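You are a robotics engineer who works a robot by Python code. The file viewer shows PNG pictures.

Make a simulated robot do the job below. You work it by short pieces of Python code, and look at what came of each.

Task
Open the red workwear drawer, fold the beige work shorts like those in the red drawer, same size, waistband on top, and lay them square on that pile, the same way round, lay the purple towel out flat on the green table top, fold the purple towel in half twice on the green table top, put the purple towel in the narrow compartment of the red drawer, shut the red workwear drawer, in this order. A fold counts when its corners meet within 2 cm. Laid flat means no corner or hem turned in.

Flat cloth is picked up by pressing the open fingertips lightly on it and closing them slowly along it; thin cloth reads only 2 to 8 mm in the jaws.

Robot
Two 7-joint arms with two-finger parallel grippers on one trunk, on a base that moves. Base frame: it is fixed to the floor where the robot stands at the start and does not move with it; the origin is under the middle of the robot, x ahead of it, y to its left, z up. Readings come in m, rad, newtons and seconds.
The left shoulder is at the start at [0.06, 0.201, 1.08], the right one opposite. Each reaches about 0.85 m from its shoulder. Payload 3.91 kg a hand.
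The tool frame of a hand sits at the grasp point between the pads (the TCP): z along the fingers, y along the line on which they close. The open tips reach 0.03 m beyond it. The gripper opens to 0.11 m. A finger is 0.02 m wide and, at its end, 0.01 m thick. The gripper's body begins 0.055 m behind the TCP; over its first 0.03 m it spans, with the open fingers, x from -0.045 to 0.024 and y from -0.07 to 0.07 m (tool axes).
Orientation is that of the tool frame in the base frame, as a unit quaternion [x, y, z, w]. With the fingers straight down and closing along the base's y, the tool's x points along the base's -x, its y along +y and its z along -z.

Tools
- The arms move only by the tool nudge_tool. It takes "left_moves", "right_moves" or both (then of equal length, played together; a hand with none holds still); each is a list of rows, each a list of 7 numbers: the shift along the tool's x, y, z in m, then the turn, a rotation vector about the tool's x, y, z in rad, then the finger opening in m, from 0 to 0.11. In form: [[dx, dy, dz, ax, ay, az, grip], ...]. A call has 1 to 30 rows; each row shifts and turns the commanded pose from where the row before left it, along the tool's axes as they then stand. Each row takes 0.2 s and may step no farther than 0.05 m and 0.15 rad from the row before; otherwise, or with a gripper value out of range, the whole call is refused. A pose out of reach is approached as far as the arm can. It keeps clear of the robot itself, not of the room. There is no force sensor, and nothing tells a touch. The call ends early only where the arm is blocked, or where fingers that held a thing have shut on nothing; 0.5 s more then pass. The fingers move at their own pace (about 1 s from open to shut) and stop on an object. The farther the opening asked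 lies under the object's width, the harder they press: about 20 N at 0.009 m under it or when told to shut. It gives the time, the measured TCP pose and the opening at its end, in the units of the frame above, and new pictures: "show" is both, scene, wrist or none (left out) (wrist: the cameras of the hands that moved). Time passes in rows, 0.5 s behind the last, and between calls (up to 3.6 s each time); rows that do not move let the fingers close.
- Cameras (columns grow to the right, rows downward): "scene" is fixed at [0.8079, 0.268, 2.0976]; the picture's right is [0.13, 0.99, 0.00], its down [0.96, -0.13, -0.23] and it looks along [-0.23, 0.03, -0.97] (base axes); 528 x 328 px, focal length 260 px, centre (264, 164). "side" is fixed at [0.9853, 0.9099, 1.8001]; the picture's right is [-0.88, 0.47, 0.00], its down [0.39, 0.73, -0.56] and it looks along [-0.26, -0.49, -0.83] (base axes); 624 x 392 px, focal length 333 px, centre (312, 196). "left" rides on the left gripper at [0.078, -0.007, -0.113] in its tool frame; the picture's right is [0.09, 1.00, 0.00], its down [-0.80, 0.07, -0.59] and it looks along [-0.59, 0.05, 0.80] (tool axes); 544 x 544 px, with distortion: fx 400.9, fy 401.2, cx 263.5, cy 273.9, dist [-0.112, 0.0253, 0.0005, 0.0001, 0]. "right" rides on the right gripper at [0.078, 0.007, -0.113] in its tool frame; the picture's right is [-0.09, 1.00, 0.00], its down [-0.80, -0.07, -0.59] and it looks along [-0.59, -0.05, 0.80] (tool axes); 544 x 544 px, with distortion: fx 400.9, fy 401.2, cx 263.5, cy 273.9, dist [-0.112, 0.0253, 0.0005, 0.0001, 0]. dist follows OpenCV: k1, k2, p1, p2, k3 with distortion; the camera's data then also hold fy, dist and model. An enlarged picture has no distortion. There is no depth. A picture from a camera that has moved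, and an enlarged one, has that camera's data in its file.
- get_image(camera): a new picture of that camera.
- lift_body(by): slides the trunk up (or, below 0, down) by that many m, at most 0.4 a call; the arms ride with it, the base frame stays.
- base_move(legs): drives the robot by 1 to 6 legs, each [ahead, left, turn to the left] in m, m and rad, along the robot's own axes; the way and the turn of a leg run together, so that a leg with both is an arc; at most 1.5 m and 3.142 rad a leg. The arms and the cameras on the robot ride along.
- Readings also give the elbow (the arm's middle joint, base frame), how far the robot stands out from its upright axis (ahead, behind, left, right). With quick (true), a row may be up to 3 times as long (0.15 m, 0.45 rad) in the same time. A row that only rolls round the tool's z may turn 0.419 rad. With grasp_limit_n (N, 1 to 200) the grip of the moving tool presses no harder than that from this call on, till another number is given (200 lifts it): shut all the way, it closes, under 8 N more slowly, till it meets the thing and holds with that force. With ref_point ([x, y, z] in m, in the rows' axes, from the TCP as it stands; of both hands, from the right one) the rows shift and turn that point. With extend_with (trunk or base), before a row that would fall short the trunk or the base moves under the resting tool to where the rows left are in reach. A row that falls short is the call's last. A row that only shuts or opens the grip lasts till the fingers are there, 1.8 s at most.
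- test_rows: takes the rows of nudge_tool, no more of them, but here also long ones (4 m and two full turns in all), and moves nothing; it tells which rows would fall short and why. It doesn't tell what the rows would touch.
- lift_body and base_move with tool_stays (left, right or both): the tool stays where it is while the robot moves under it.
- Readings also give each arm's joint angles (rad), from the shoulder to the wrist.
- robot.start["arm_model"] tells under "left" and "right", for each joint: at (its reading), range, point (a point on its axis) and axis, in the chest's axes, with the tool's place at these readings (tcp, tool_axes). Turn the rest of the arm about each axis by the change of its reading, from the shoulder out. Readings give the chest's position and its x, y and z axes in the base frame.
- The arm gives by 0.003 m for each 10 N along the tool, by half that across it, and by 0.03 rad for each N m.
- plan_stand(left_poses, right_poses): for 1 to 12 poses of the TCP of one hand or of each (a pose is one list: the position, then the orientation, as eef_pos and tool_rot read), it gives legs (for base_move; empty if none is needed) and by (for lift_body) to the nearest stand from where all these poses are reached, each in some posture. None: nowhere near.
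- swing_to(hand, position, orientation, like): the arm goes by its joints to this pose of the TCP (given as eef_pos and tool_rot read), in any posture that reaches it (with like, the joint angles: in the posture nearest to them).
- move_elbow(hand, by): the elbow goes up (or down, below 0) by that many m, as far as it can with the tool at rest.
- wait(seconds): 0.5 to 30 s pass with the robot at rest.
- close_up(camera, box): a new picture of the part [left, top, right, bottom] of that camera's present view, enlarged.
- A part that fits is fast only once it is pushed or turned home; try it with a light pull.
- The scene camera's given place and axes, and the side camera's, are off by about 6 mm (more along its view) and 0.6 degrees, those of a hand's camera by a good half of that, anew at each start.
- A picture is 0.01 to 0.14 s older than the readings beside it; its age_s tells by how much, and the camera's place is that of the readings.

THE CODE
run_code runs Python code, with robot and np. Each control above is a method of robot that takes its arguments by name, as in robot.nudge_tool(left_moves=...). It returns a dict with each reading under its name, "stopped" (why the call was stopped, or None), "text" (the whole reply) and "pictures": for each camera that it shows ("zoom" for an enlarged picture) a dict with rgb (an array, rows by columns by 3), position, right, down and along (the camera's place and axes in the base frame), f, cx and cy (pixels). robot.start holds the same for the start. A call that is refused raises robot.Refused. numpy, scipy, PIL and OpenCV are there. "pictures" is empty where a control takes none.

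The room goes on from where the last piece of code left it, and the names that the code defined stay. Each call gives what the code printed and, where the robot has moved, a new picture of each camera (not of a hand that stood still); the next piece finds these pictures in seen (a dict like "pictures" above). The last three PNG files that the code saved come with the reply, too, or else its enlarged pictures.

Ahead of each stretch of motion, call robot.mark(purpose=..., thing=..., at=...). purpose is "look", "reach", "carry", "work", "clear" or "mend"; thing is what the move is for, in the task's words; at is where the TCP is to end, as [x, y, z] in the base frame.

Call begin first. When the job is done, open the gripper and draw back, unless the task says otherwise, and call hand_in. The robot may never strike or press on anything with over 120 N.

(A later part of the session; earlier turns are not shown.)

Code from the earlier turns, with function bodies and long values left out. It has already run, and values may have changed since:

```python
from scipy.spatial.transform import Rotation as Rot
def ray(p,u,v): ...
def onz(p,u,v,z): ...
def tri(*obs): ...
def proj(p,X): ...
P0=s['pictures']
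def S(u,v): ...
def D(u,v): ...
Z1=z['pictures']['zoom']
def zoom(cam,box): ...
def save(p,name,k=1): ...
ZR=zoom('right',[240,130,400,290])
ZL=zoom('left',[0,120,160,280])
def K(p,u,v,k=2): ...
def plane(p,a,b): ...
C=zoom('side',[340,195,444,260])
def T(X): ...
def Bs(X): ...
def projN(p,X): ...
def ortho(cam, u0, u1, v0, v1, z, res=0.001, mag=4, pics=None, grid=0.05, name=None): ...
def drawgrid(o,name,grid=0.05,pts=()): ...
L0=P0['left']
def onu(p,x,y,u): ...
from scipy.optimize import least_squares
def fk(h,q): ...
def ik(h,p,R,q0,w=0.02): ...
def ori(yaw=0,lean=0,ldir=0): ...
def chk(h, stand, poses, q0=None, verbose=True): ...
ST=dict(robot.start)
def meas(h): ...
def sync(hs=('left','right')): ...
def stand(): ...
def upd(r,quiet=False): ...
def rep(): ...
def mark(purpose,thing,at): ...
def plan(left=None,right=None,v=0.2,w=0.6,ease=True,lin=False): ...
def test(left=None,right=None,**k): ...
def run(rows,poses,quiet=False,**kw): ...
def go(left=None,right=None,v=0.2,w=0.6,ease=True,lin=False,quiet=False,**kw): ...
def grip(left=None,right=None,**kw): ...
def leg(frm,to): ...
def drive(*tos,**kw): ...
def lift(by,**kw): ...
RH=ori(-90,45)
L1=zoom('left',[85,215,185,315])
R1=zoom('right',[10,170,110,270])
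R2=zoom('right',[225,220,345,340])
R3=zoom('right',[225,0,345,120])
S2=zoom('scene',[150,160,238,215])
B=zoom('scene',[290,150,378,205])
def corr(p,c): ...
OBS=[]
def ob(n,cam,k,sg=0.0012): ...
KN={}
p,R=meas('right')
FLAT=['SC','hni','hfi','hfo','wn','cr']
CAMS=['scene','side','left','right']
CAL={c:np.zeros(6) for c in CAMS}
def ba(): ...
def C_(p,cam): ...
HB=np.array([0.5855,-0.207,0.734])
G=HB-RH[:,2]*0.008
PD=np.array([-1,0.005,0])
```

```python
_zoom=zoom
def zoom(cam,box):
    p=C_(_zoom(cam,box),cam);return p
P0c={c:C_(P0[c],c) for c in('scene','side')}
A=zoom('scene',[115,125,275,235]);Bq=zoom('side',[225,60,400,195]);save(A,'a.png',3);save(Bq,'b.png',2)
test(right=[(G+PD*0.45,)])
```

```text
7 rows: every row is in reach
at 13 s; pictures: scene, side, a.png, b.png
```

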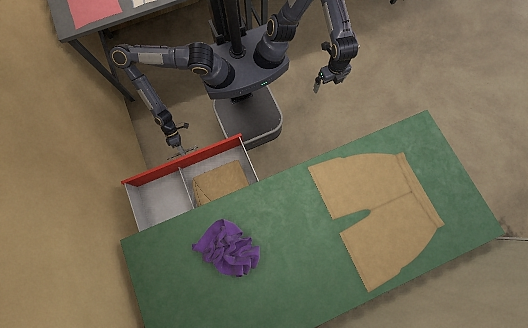

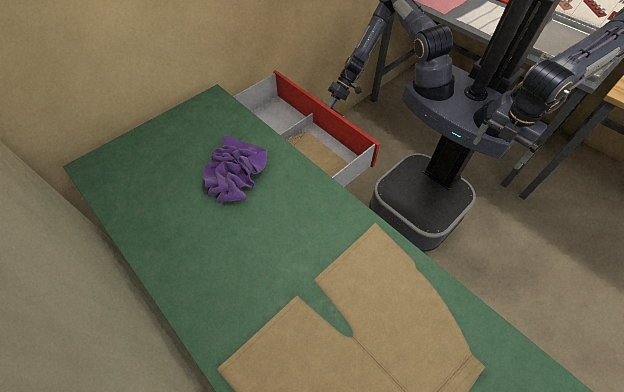

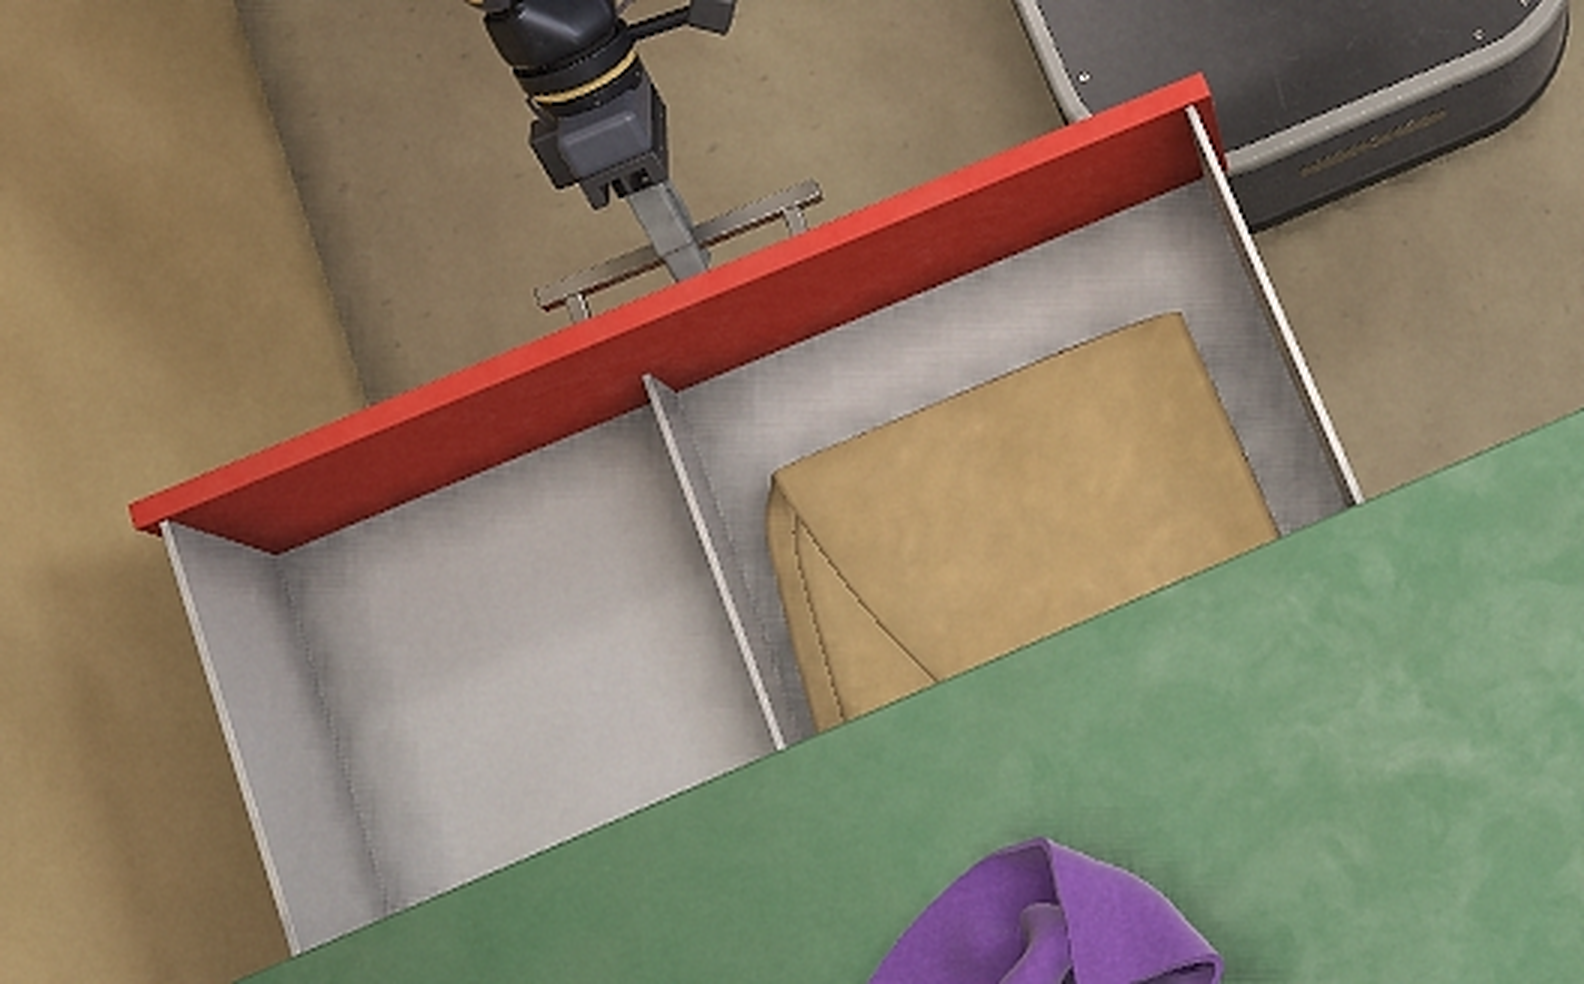

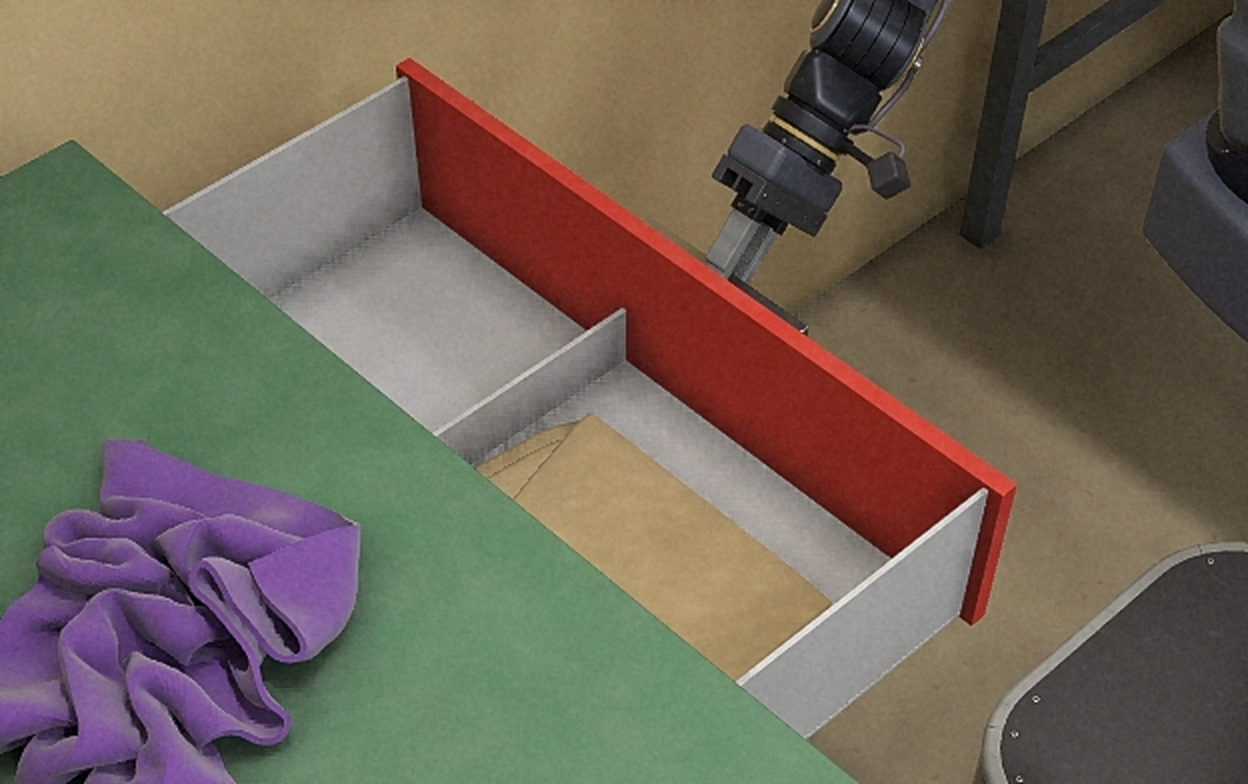

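```python
mark('work','red workwear drawer',G+PD*0.37)
go(right=[(G+PD*0.37,)],v=0.07)
A=zoom('scene',[110,110,275,235]);save(A,'a.png',3)
```

```text
t 15.2 stand [0.001 0.279 0.193 1.081]
  left [0.4287 0.5226 1.1458] err mm [-0.3 -1.7  0.4] rot err 0.002 grip 0.1101 q [-0.14  0.2   0.    1.57 -0.35  1.43  0.2 ] elb [0.13 0.58 1.39]
  right [ 0.209  -0.2046  0.741 ] err mm [-0.9  0.5  1.3] rot err 0.009 grip 0.0168 q [ 2.26  1.17  0.88  2.03  0.62  0.09 -1.03] elb [-0.14 -0.19  1.12]
at 15 s; pictures: scene, right, side, a.png
```

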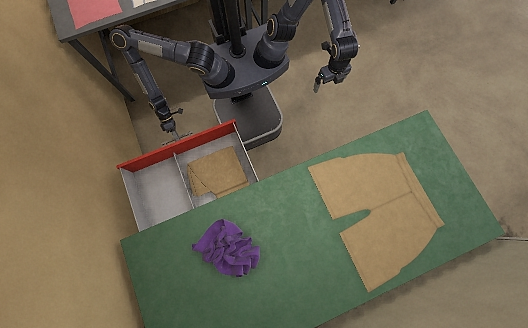

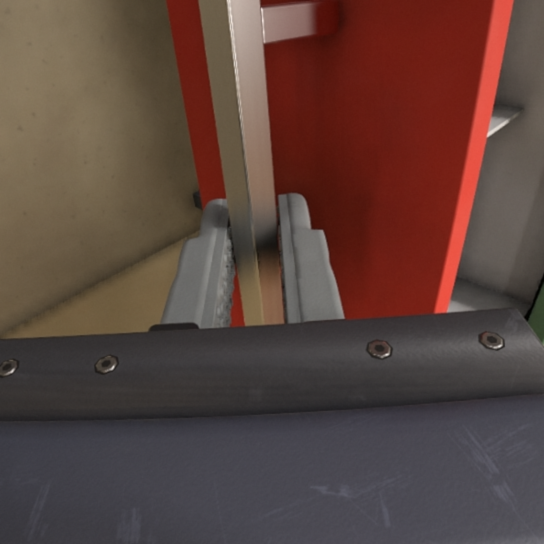

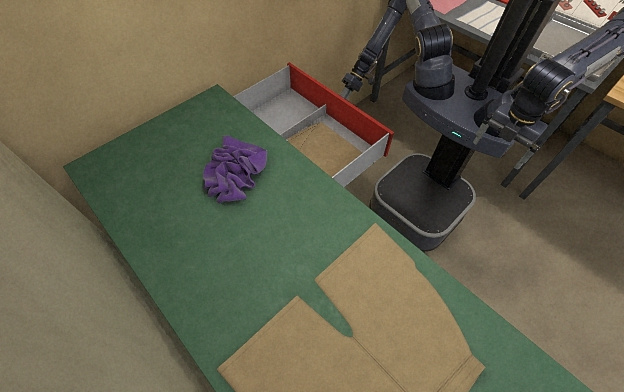

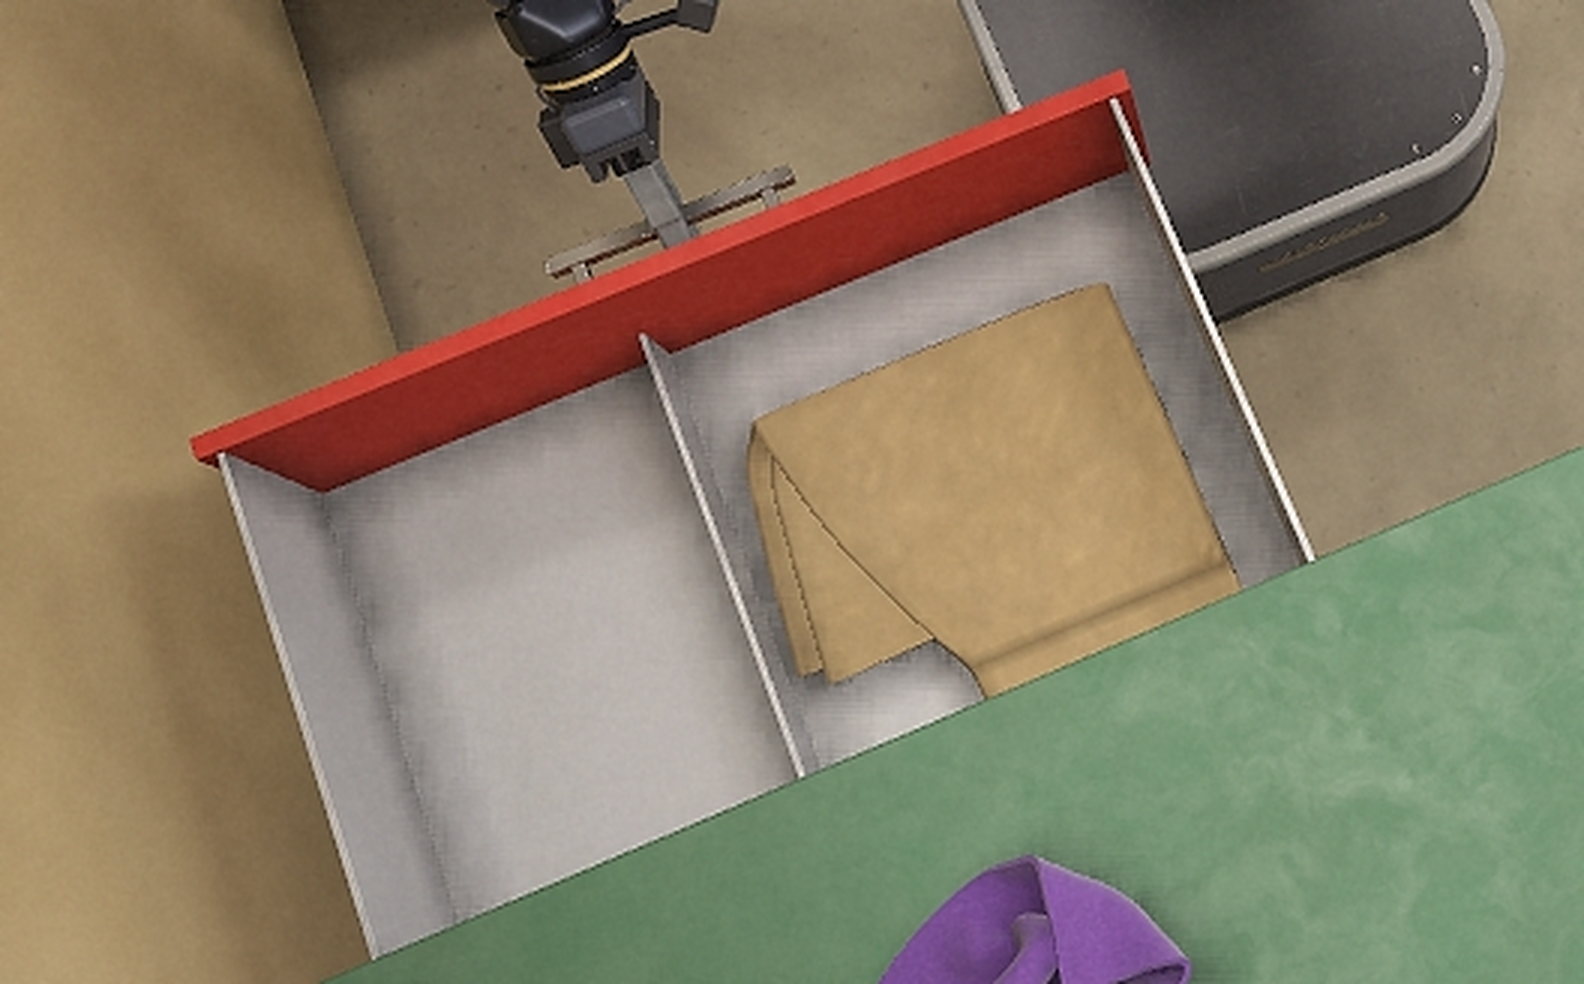

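```python
mark('work','red workwear drawer',G+PD*0.43)
go(right=[(G+PD*0.43,)],v=0.04)
A=zoom('scene',[105,105,275,235]);save(A,'a.png',3)
```

```text
t 17.6 stand [0.001 0.279 0.193 1.08 ]
  left [0.43   0.5229 1.1452] err mm [ 1.  -1.3 -0.2] rot err 0.002 grip 0.1101 q [-0.14  0.2   0.    1.57 -0.35  1.43  0.2 ] elb [0.12 0.59 1.39]
  right [ 0.1645 -0.2041  0.7449] err mm [14.7  0.8  5.2] rot err 0.035 grip 0.0168 q [ 2.24  1.02  0.65  2.02  1.06  0.38 -1.48] elb [-0.12 -0.2   1.17]
at 18 s; pictures: scene, right, side, a.png
```

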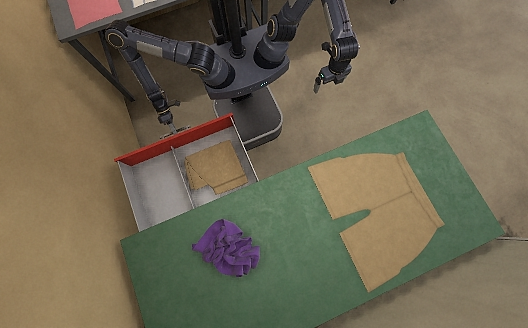

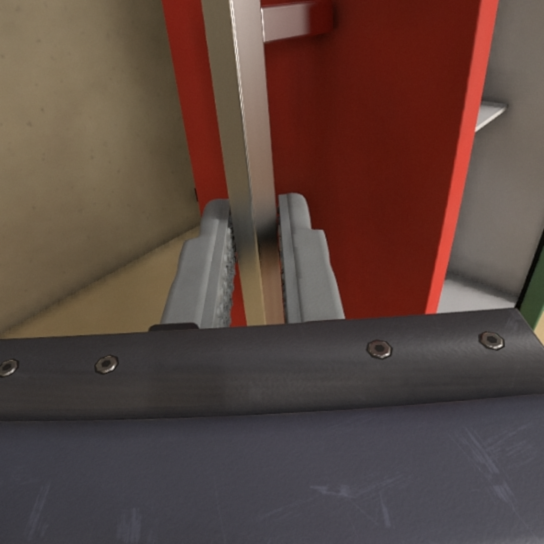

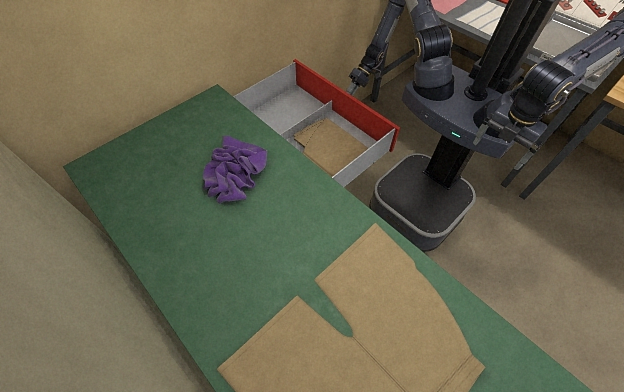

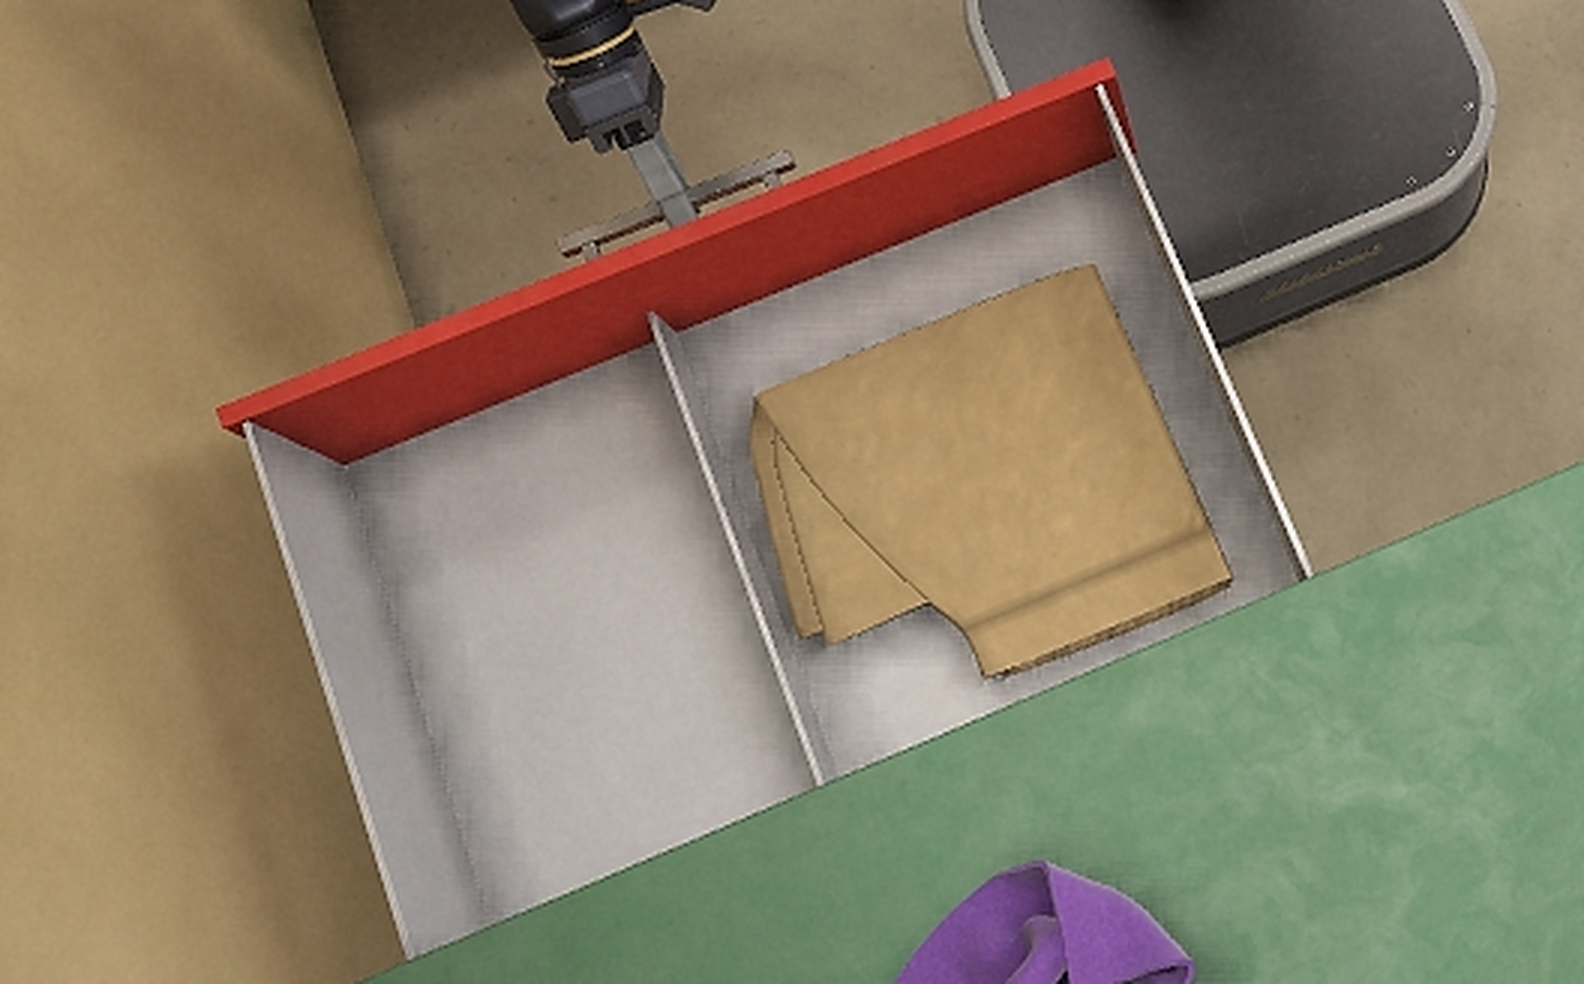

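```python
GO=G+PD*0.408
mark('clear','red workwear drawer',[0.42,0.07,1.02])
go(right=[(GO,)],v=0.08,quiet=True)
grip(right=0.036)
wp=[(GO-RH[:,2]*0.04+[0,0,0.002],RH,0.036),(GO+[-0.02,0.02,0.15],ori(-90,25),0.05),([0.42,0.07,1.02],ori(-90,0),0.07)]
test(right=wp)
```

```text
t 19.3 stand [0.001 0.279 0.193 1.081]
  left [0.4286 0.5223 1.1461] err mm [-0.4 -2.   0.7] rot err 0.002 grip 0.1101 q [-0.14  0.2   0.    1.57 -0.35  1.43  0.2 ] elb [0.13 0.58 1.4 ]
  right [ 0.1695 -0.2059  0.7408] err mm [-2.3 -1.   1.1] rot err 0.003 grip 0.0357 q [ 2.18  1.01  0.62  2.02  1.2   0.36 -1.58] elb [-0.11 -0.2   1.17]
18 rows: every row is in reach
at 19 s; pictures: scene, right, side
```

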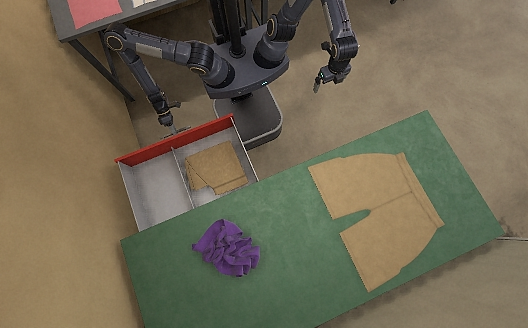

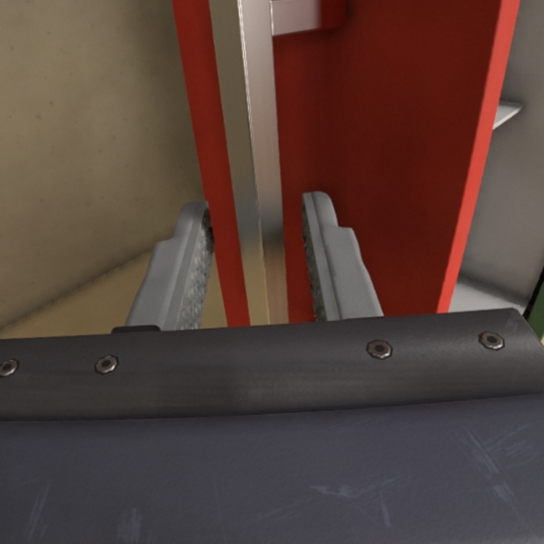

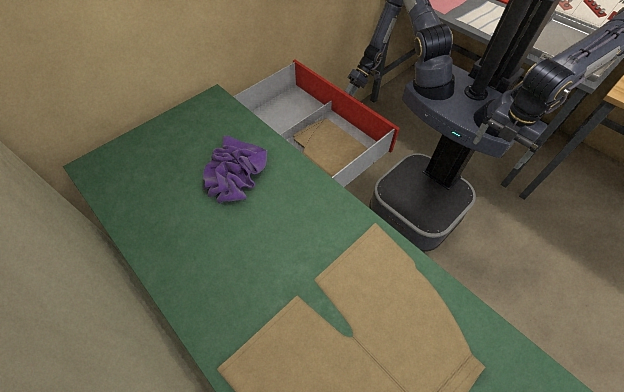

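```python
PS=zoom('scene',[170,135,262,200]);PD_=zoom('side',[280,100,392,180]);save(PS,'a.png',3);save(PD_,'b.png',2)
go(right=wp)
PR=zoom('right',[60,0,460,400]);save(PR,'c.png',2)
```

```text
t 24.1 stand [0.001 0.279 0.193 1.08 ]
  left [0.4291 0.5236 1.1455] err mm [ 0.1 -0.7  0.1] rot err 0.002 grip 0.1101 q [-0.14  0.2   0.    1.57 -0.35  1.43  0.2 ] elb [0.12 0.59 1.39]
  right [0.4183 0.0684 1.021 ] err mm [-1.7 -1.6  1. ] rot err 0.003 grip 0.0687 q [ 2.08 -0.74  1.78  1.87  0.44  1.04  1.15] elb [0.17 0.18 1.38]
at 24 s; pictures: scene, right, side, a.png, b.png, c.png
```

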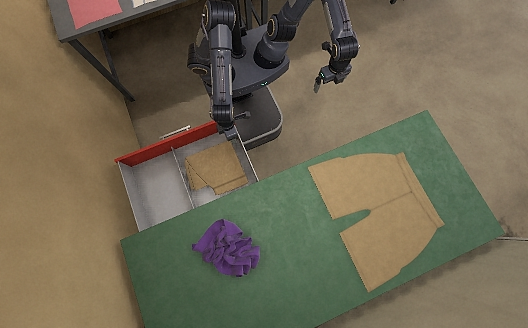

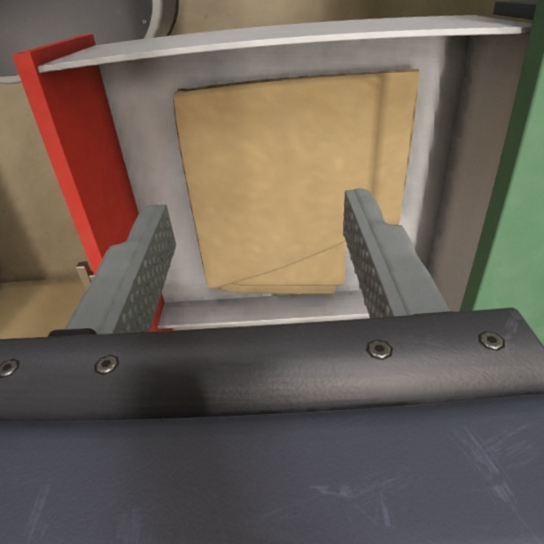

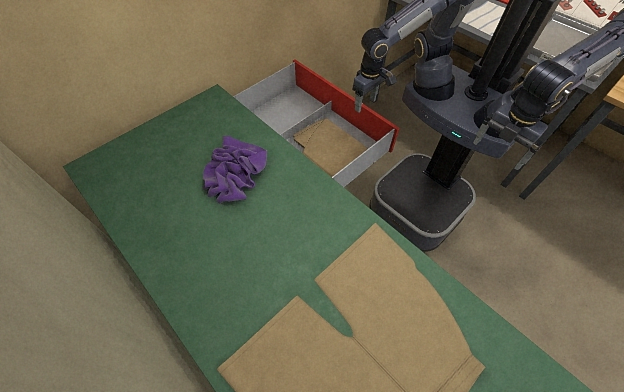

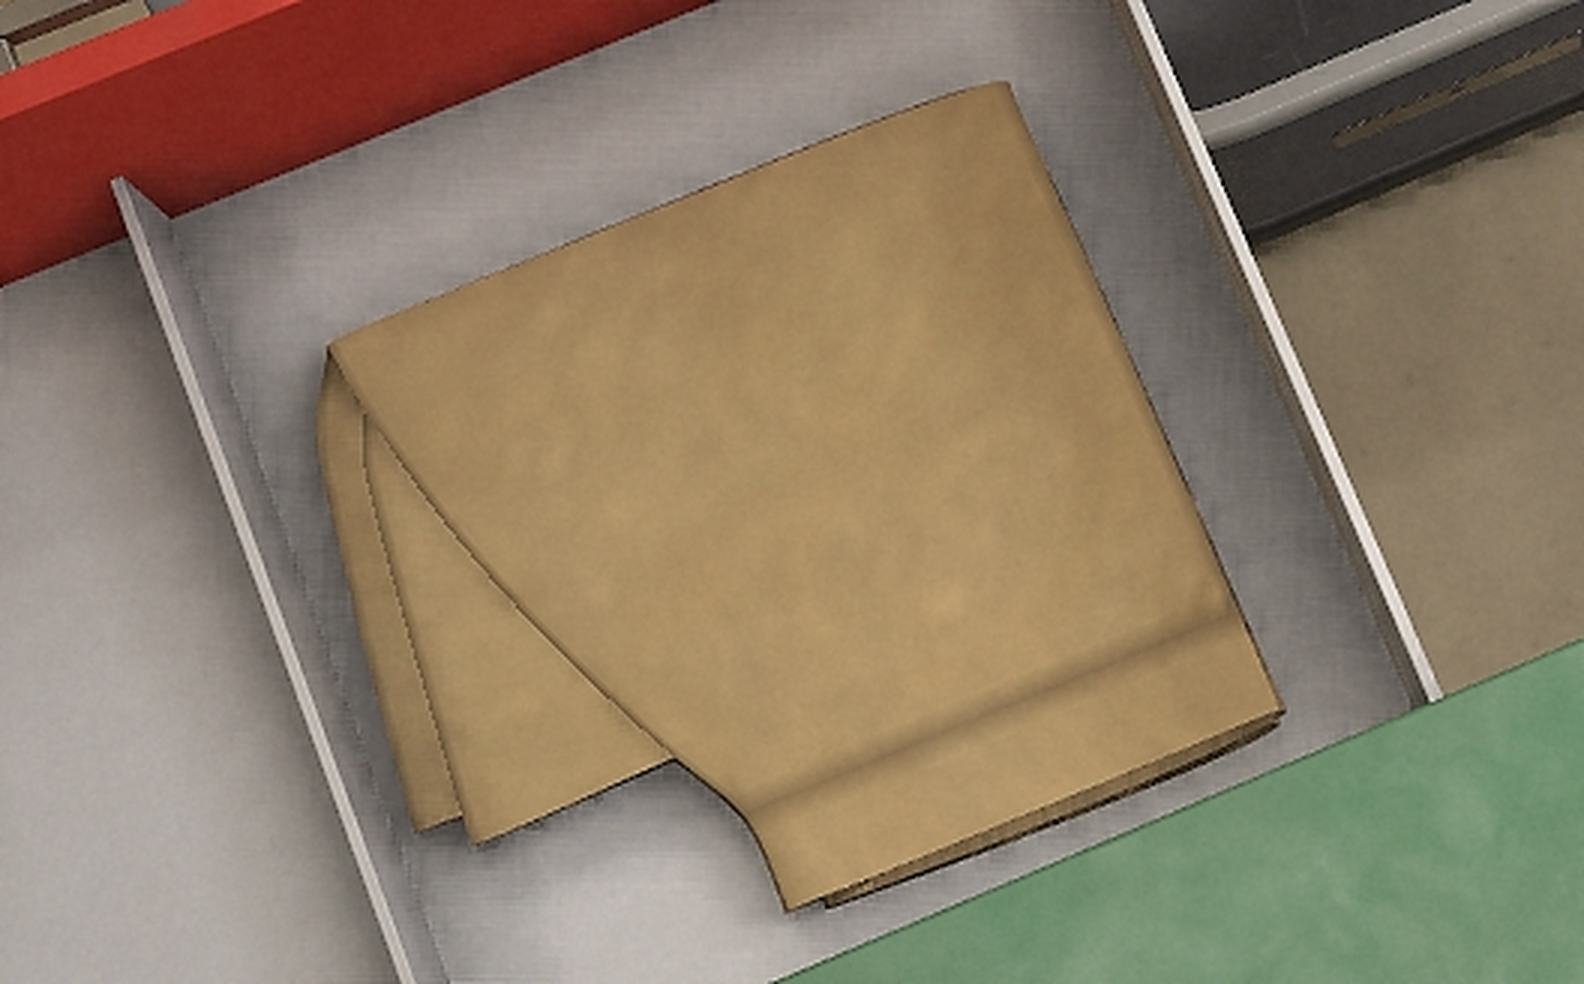

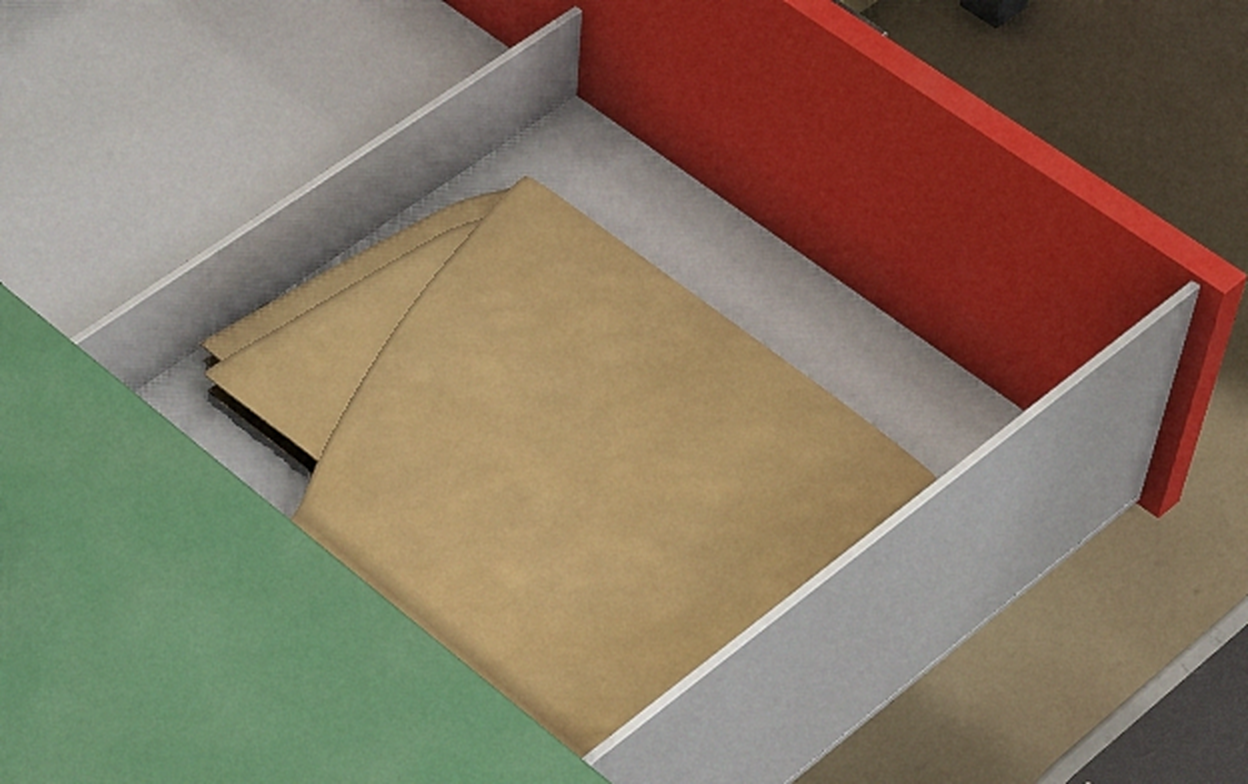

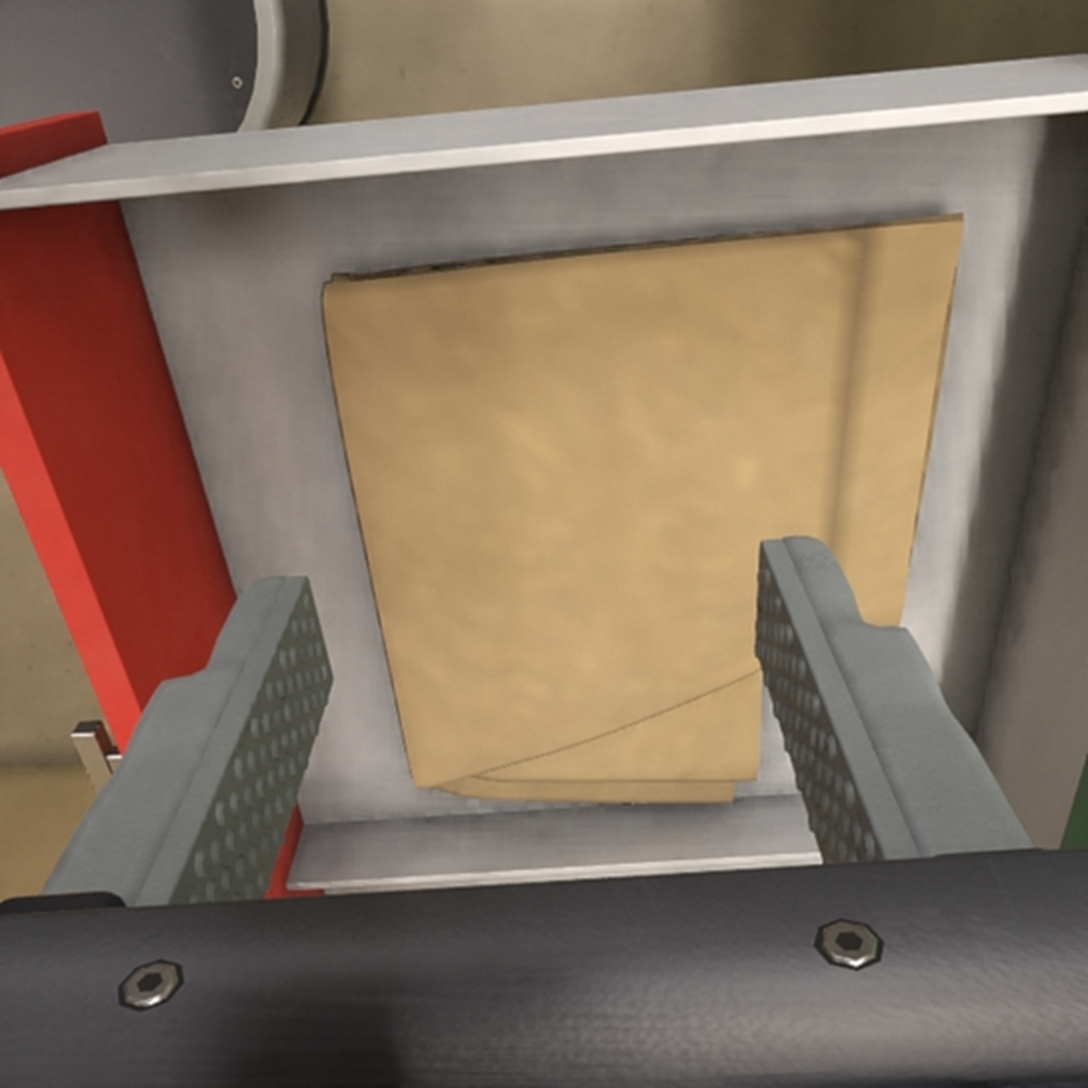

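```python
def t3(*o):
    x,e=tri(*o);return T(x),e
print('fold R',*t3(K(PS,329,345,3),K(PD_,527,177),K(PR,416,786)))
print('fold L',*t3(K(PS,1008,84,3),K(PR,325,285)))
print('waist L',*t3(K(PS,1285,711,3),K(PR,963,216)))
print('hem top',*t3(K(PS,476,845,3),K(PD_,206,374),K(PR,756,778)))
print('hem low',*t3(K(PS,419,832,3),K(PD_,202,345),K(PR,733,800)))
print('div top',*t3(K(PS,118,179,3),K(PD_,577,9),K(PR,288,886)))
print('div bot',*t3(K(PS,173,217,3),K(PD_,577,95),K(PR,303,826)))
print('waist R',T(onz(*K(PS,786,911,3),0.685)))
rr=C_(seen['right'],'right')
print('left wall top front',*t3(K(PD_,1193,286),(rr,38,68)))
print('front top left corner',*t3(K(PD_,1226,293),(rr,31,54)))
for zz in (0.665,0.67):print('back wall',T(onz(rr,465,80,zz)),T(onz(rr,440,220,zz)),'front', T(onz(rr,101,66,zz)))
```

```text
fold R [ 0.3181 -0.2105  0.6773] [0.0019, 0.0027, 0.0025]
fold L [0.3236 0.0598 0.6703] [0.0004, 0.0004]
waist L [0.5902 0.063  0.6728] [0.0007, 0.0007]
hem top [ 0.5159 -0.2259  0.6721] [0.0017, 0.0022, 0.002]
hem low [ 0.5029 -0.2436  0.6692] [0.0015, 0.0019, 0.002]
div top [ 0.2371 -0.2565  0.705 ] [0.0013, 0.0028, 0.0025]
div bot [ 0.2371 -0.2532  0.6531] [0.0014, 0.0017, 0.0015]
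waist R [ 0.5874 -0.1305  0.685 ]
left wall top front [0.2429 0.1148 0.7894] [0.0005, 0.0005]
front top left corner [0.2406 0.1273 0.792 ] [0.0017, 0.0017]
back wall [0.6477 0.0492 0.665 ] [ 0.6464 -0.1305  0.665 ] front [0.2477 0.0964 0.665 ]
back wall [0.6453 0.0502 0.67  ] [ 0.644  -0.1275  0.67  ] front [0.2496 0.0969 0.67  ]
at 24 s; pictures: none, as the robot has not moved
```

```python
P0['scene']=P0c['scene'];P0['side']=P0c['side']
O1=ortho('scene',0.6,1.36,0.28,0.92,0.826,res=0.0007,mag=5,name='a.png',grid=0.05)
A=zoom('side',[395,60,535,200]);Bq=zoom('scene',[190,30,310,130]);save(A,'b.png',2);save(Bq,'c.png',2)
```

```text
at 24 s; pictures: a.png, b.png, c.png
```

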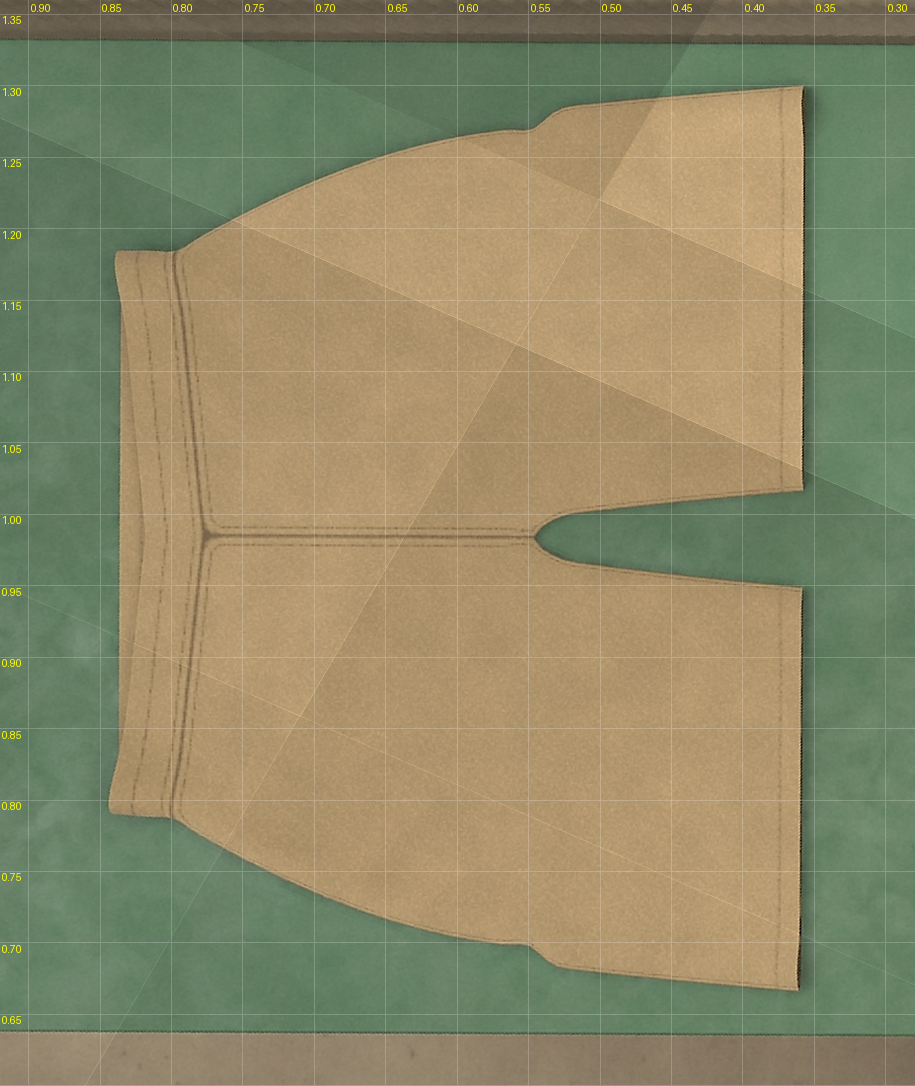

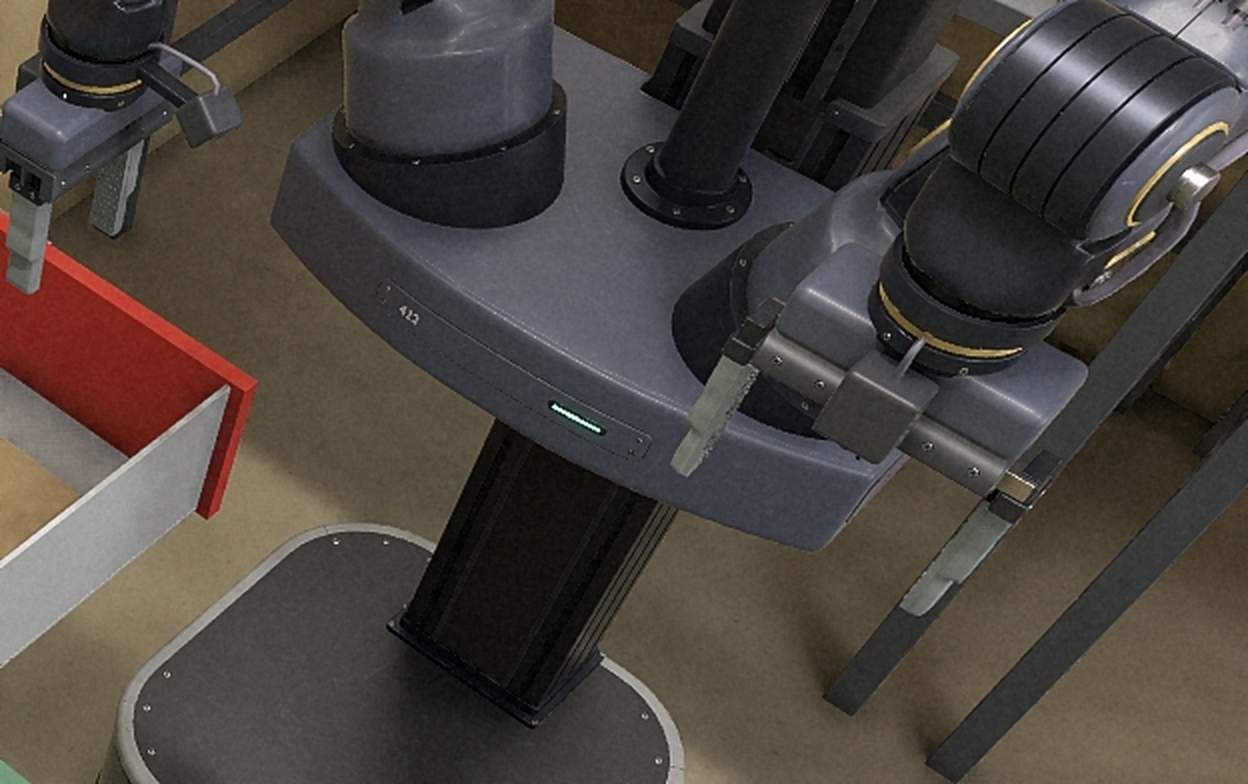

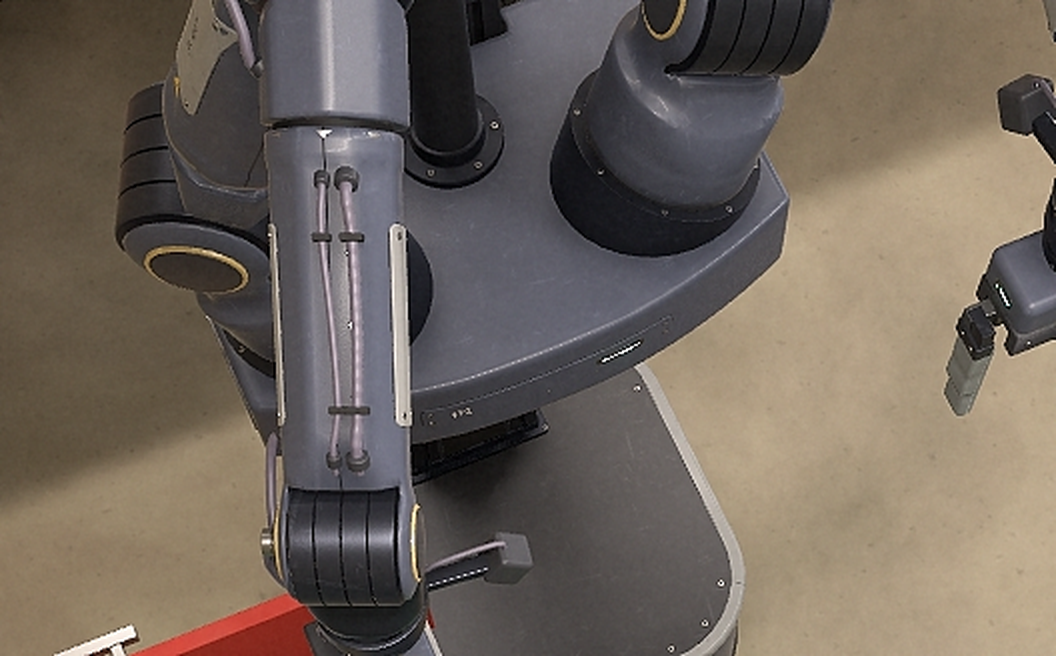

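```python
c0=np.array([stand()[0],stand()[1],0])
for n,a,b in[('plate bottom L',(820,550),(781,255)),('plate top L',(873,476),(788,200)),('led L',(603,431),(641,343)),('col base L',(537,724),(547,431))]:
    x,e=t3(K(A,*a),K(Bq,*b));print(n,x-c0,e)
print('plate bottom front', onu(*K(A,500,422),0.18+c0[0])-c0, 'R',onu(*K(A,272,222),0.135+c0[0])-c0)
ZT=0.822
for st in[(0.58,0.6,0,1.14),(0.55,0.6,0,1.14),(0.55,0.6,10,1.14)]:
  print(st)
  for yaw in(90,-90):
    for lean in(0,15):
      chk('right',st,[([1.0,0.39,1.0],ori(yaw/2,0)),],verbose=False)
      print(' yaw',yaw,'lean',lean);chk('right',st,[([1.285,0.385,0.855],ori(yaw,lean))]);chk('left',st,[([1.175,0.81,0.855],ori(yaw,lean))])
```

```text
plate bottom L [0.1257 0.2281 0.8396] [0.0031, 0.0031]
plate top L [0.1236 0.2279 0.9103] [0.0028, 0.0028]
led L [0.174  0.0777 0.8748] [0.0023, 0.0023]
col base L [-0.1002  0.0871  0.2665] [0.0044, 0.0044]
plate bottom front [0.18   0.0152 0.8421] R [ 0.135  -0.2218  0.8485]
(0.58, 0.6, 0, 1.14)
 yaw 90 lean 0
   [1.285 0.385 0.855] err 0.005 [ 0.06  1.66 -0.12  0.05 -0.23  1.42 -1.58] elbow [0.97 0.39 1.11] wrist(chest) [ 0.7  -0.21 -0.08]
   [1.175 0.81  0.855] err 0.000 [-0.13  1.18 -0.38  1.17 -0.    0.81  1.55] elbow [0.95 0.81 1.27] wrist(chest) [ 0.59  0.21 -0.08]
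 yaw 90 lean 15
   [1.285 0.385 0.855] err 0.000 [ 0.09  1.32  0.05  0.79 -0.53  0.79 -1.37] elbow [0.96 0.34 1.21] wrist(chest) [ 0.65 -0.21 -0.09]
   [1.175 0.81  0.855] err 0.000 [-0.23  1.12 -0.49  1.43  0.23  0.39  1.38] elbow [0.93 0.79 1.3 ] wrist(chest) [ 0.54  0.21 -0.09]
 yaw -90 lean 0
   [1.285 0.385 0.855] err 0.005 [ 0.06  1.66 -0.26  0.05 -0.09  1.42  1.55] elbow [0.97 0.39 1.11] wrist(chest) [ 0.7  -0.22 -0.08]
   [1.175 0.81  0.855] err 0.000 [ 0.19  1.16  0.22  1.17 -0.72  0.93 -1.2 ] elbow [0.94 0.9  1.25] wrist(chest) [ 0.6   0.21 -0.08]
 yaw -90 lean 15
   [1.285 0.385 0.855] err 0.000 [-0.09  1.36 -0.45  0.79  0.13  0.75  1.49] elbow [0.97 0.4  1.22] wrist(chest) [ 0.65 -0.22 -0.09]
   [1.175 0.81  0.855] err 0.000 [ 0.18  1.06  0.16  1.43 -0.97  0.55 -0.92] elbow [0.93 0.91 1.28] wrist(chest) [ 0.54  0.21 -0.09]
(0.55, 0.6, 0, 1.14)
 yaw 90 lean 0
   [1.285 0.385 0.855] err 0.081 [ 0.06  1.65 -0.18  0.05 -0.18  1.38 -1.59] elbow [0.94 0.39 1.11] wrist(chest) [ 0.7  -0.21 -0.08]
   [1.175 0.81  0.855] err 0.000 [-0.08  1.25 -0.33  0.99 -0.05  0.91  1.58] elbow [0.93 0.81 1.25] wrist(chest) [ 0.62  0.21 -0.08]
 yaw 90 lean 15
   [1.285 0.385 0.855] err 0.000 [ 0.07  1.46 -0.    0.5  -0.4   0.93 -1.48] elbow [0.94 0.36 1.17] wrist(chest) [ 0.68 -0.21 -0.09]
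   [1.175 0.81  0.855] err 0.000 [-0.19  1.17 -0.46  1.28  0.16  0.47  1.44] elbow [0.91 0.79 1.28] wrist(chest) [ 0.57  0.21 -0.09]
 yaw -90 lean 0
   [1.285 0.385 0.855] err 0.081 [ 0.05  1.65 -0.22  0.05 -0.13  1.38  1.56] elbow [0.94 0.39 1.11] wrist(chest) [ 0.7  -0.21 -0.08]
   [1.175 0.81  0.855] err 0.000 [ 0.16  1.24  0.21  0.99 -0.67  1.   -1.27] elbow [0.92 0.89 1.23] wrist(chest) [ 0.63  0.21 -0.08]
 yaw -90 lean 15
   [1.285 0.385 0.855] err 0.000 [-0.02  1.47 -0.37  0.5   0.03  0.91  1.54] elbow [0.94 0.39 1.17] wrist(chest) [ 0.68 -0.22 -0.09]
   [1.175 0.81  0.855] err 0.000 [ 0.18  1.12  0.19  1.28 -0.9   0.61 -1.02] elbow [0.91 0.9  1.26] wrist(chest) [ 0.57  0.21 -0.09]
(0.55, 0.6, 10, 1.14)
 yaw 90 lean 0
   [1.285 0.385 0.855] err 0.000 [ 0.24  1.54 -0.1   0.16 -0.24  1.37 -1.59] elbow [0.98 0.39 1.12] wrist(chest) [ 0.69 -0.34 -0.08]
   [1.175 0.81  0.855] err 0.000 [-0.19  1.42 -0.22  0.73 -0.14  1.06  1.62] elbow [0.9  0.82 1.21] wrist(chest) [ 0.65  0.1  -0.08]
 yaw 90 lean 15
   [1.285 0.385 0.855] err 0.000 [ 0.28  1.24  0.05  0.82 -0.51  0.78 -1.4 ] elbow [0.97 0.35 1.21] wrist(chest) [ 0.63 -0.33 -0.09]
   [1.175 0.81  0.855] err 0.000 [-0.3   1.29 -0.38  1.09  0.05  0.58  1.54] elbow [0.89 0.8  1.26] wrist(chest) [ 0.6   0.11 -0.09]
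 yaw -90 lean 0
   [1.285 0.385 0.855] err 0.000 [ 0.22  1.54 -0.29  0.16 -0.05  1.36  1.53] elbow [0.98 0.4  1.12] wrist(chest) [ 0.69 -0.34 -0.08]
   [1.175 0.81  0.855] err 0.000 [-0.05  1.42  0.2   0.72 -0.62  1.12 -1.36] elbow [0.9  0.87 1.2 ] wrist(chest) [ 0.65  0.1  -0.08]
 yaw -90 lean 15
   [1.285 0.385 0.855] err 0.000 [ 0.08  1.28 -0.47  0.82  0.16  0.74  1.45] elbow [0.97 0.41 1.22] wrist(chest) [ 0.63 -0.33 -0.09]
   [1.175 0.81  0.855] err 0.000 [ 0.    1.27  0.22  1.09 -0.84  0.71 -1.12] elbow [0.88 0.9  1.23] wrist(chest) [ 0.6   0.11 -0.09]
at 24 s; pictures: none, as the robot has not moved
```

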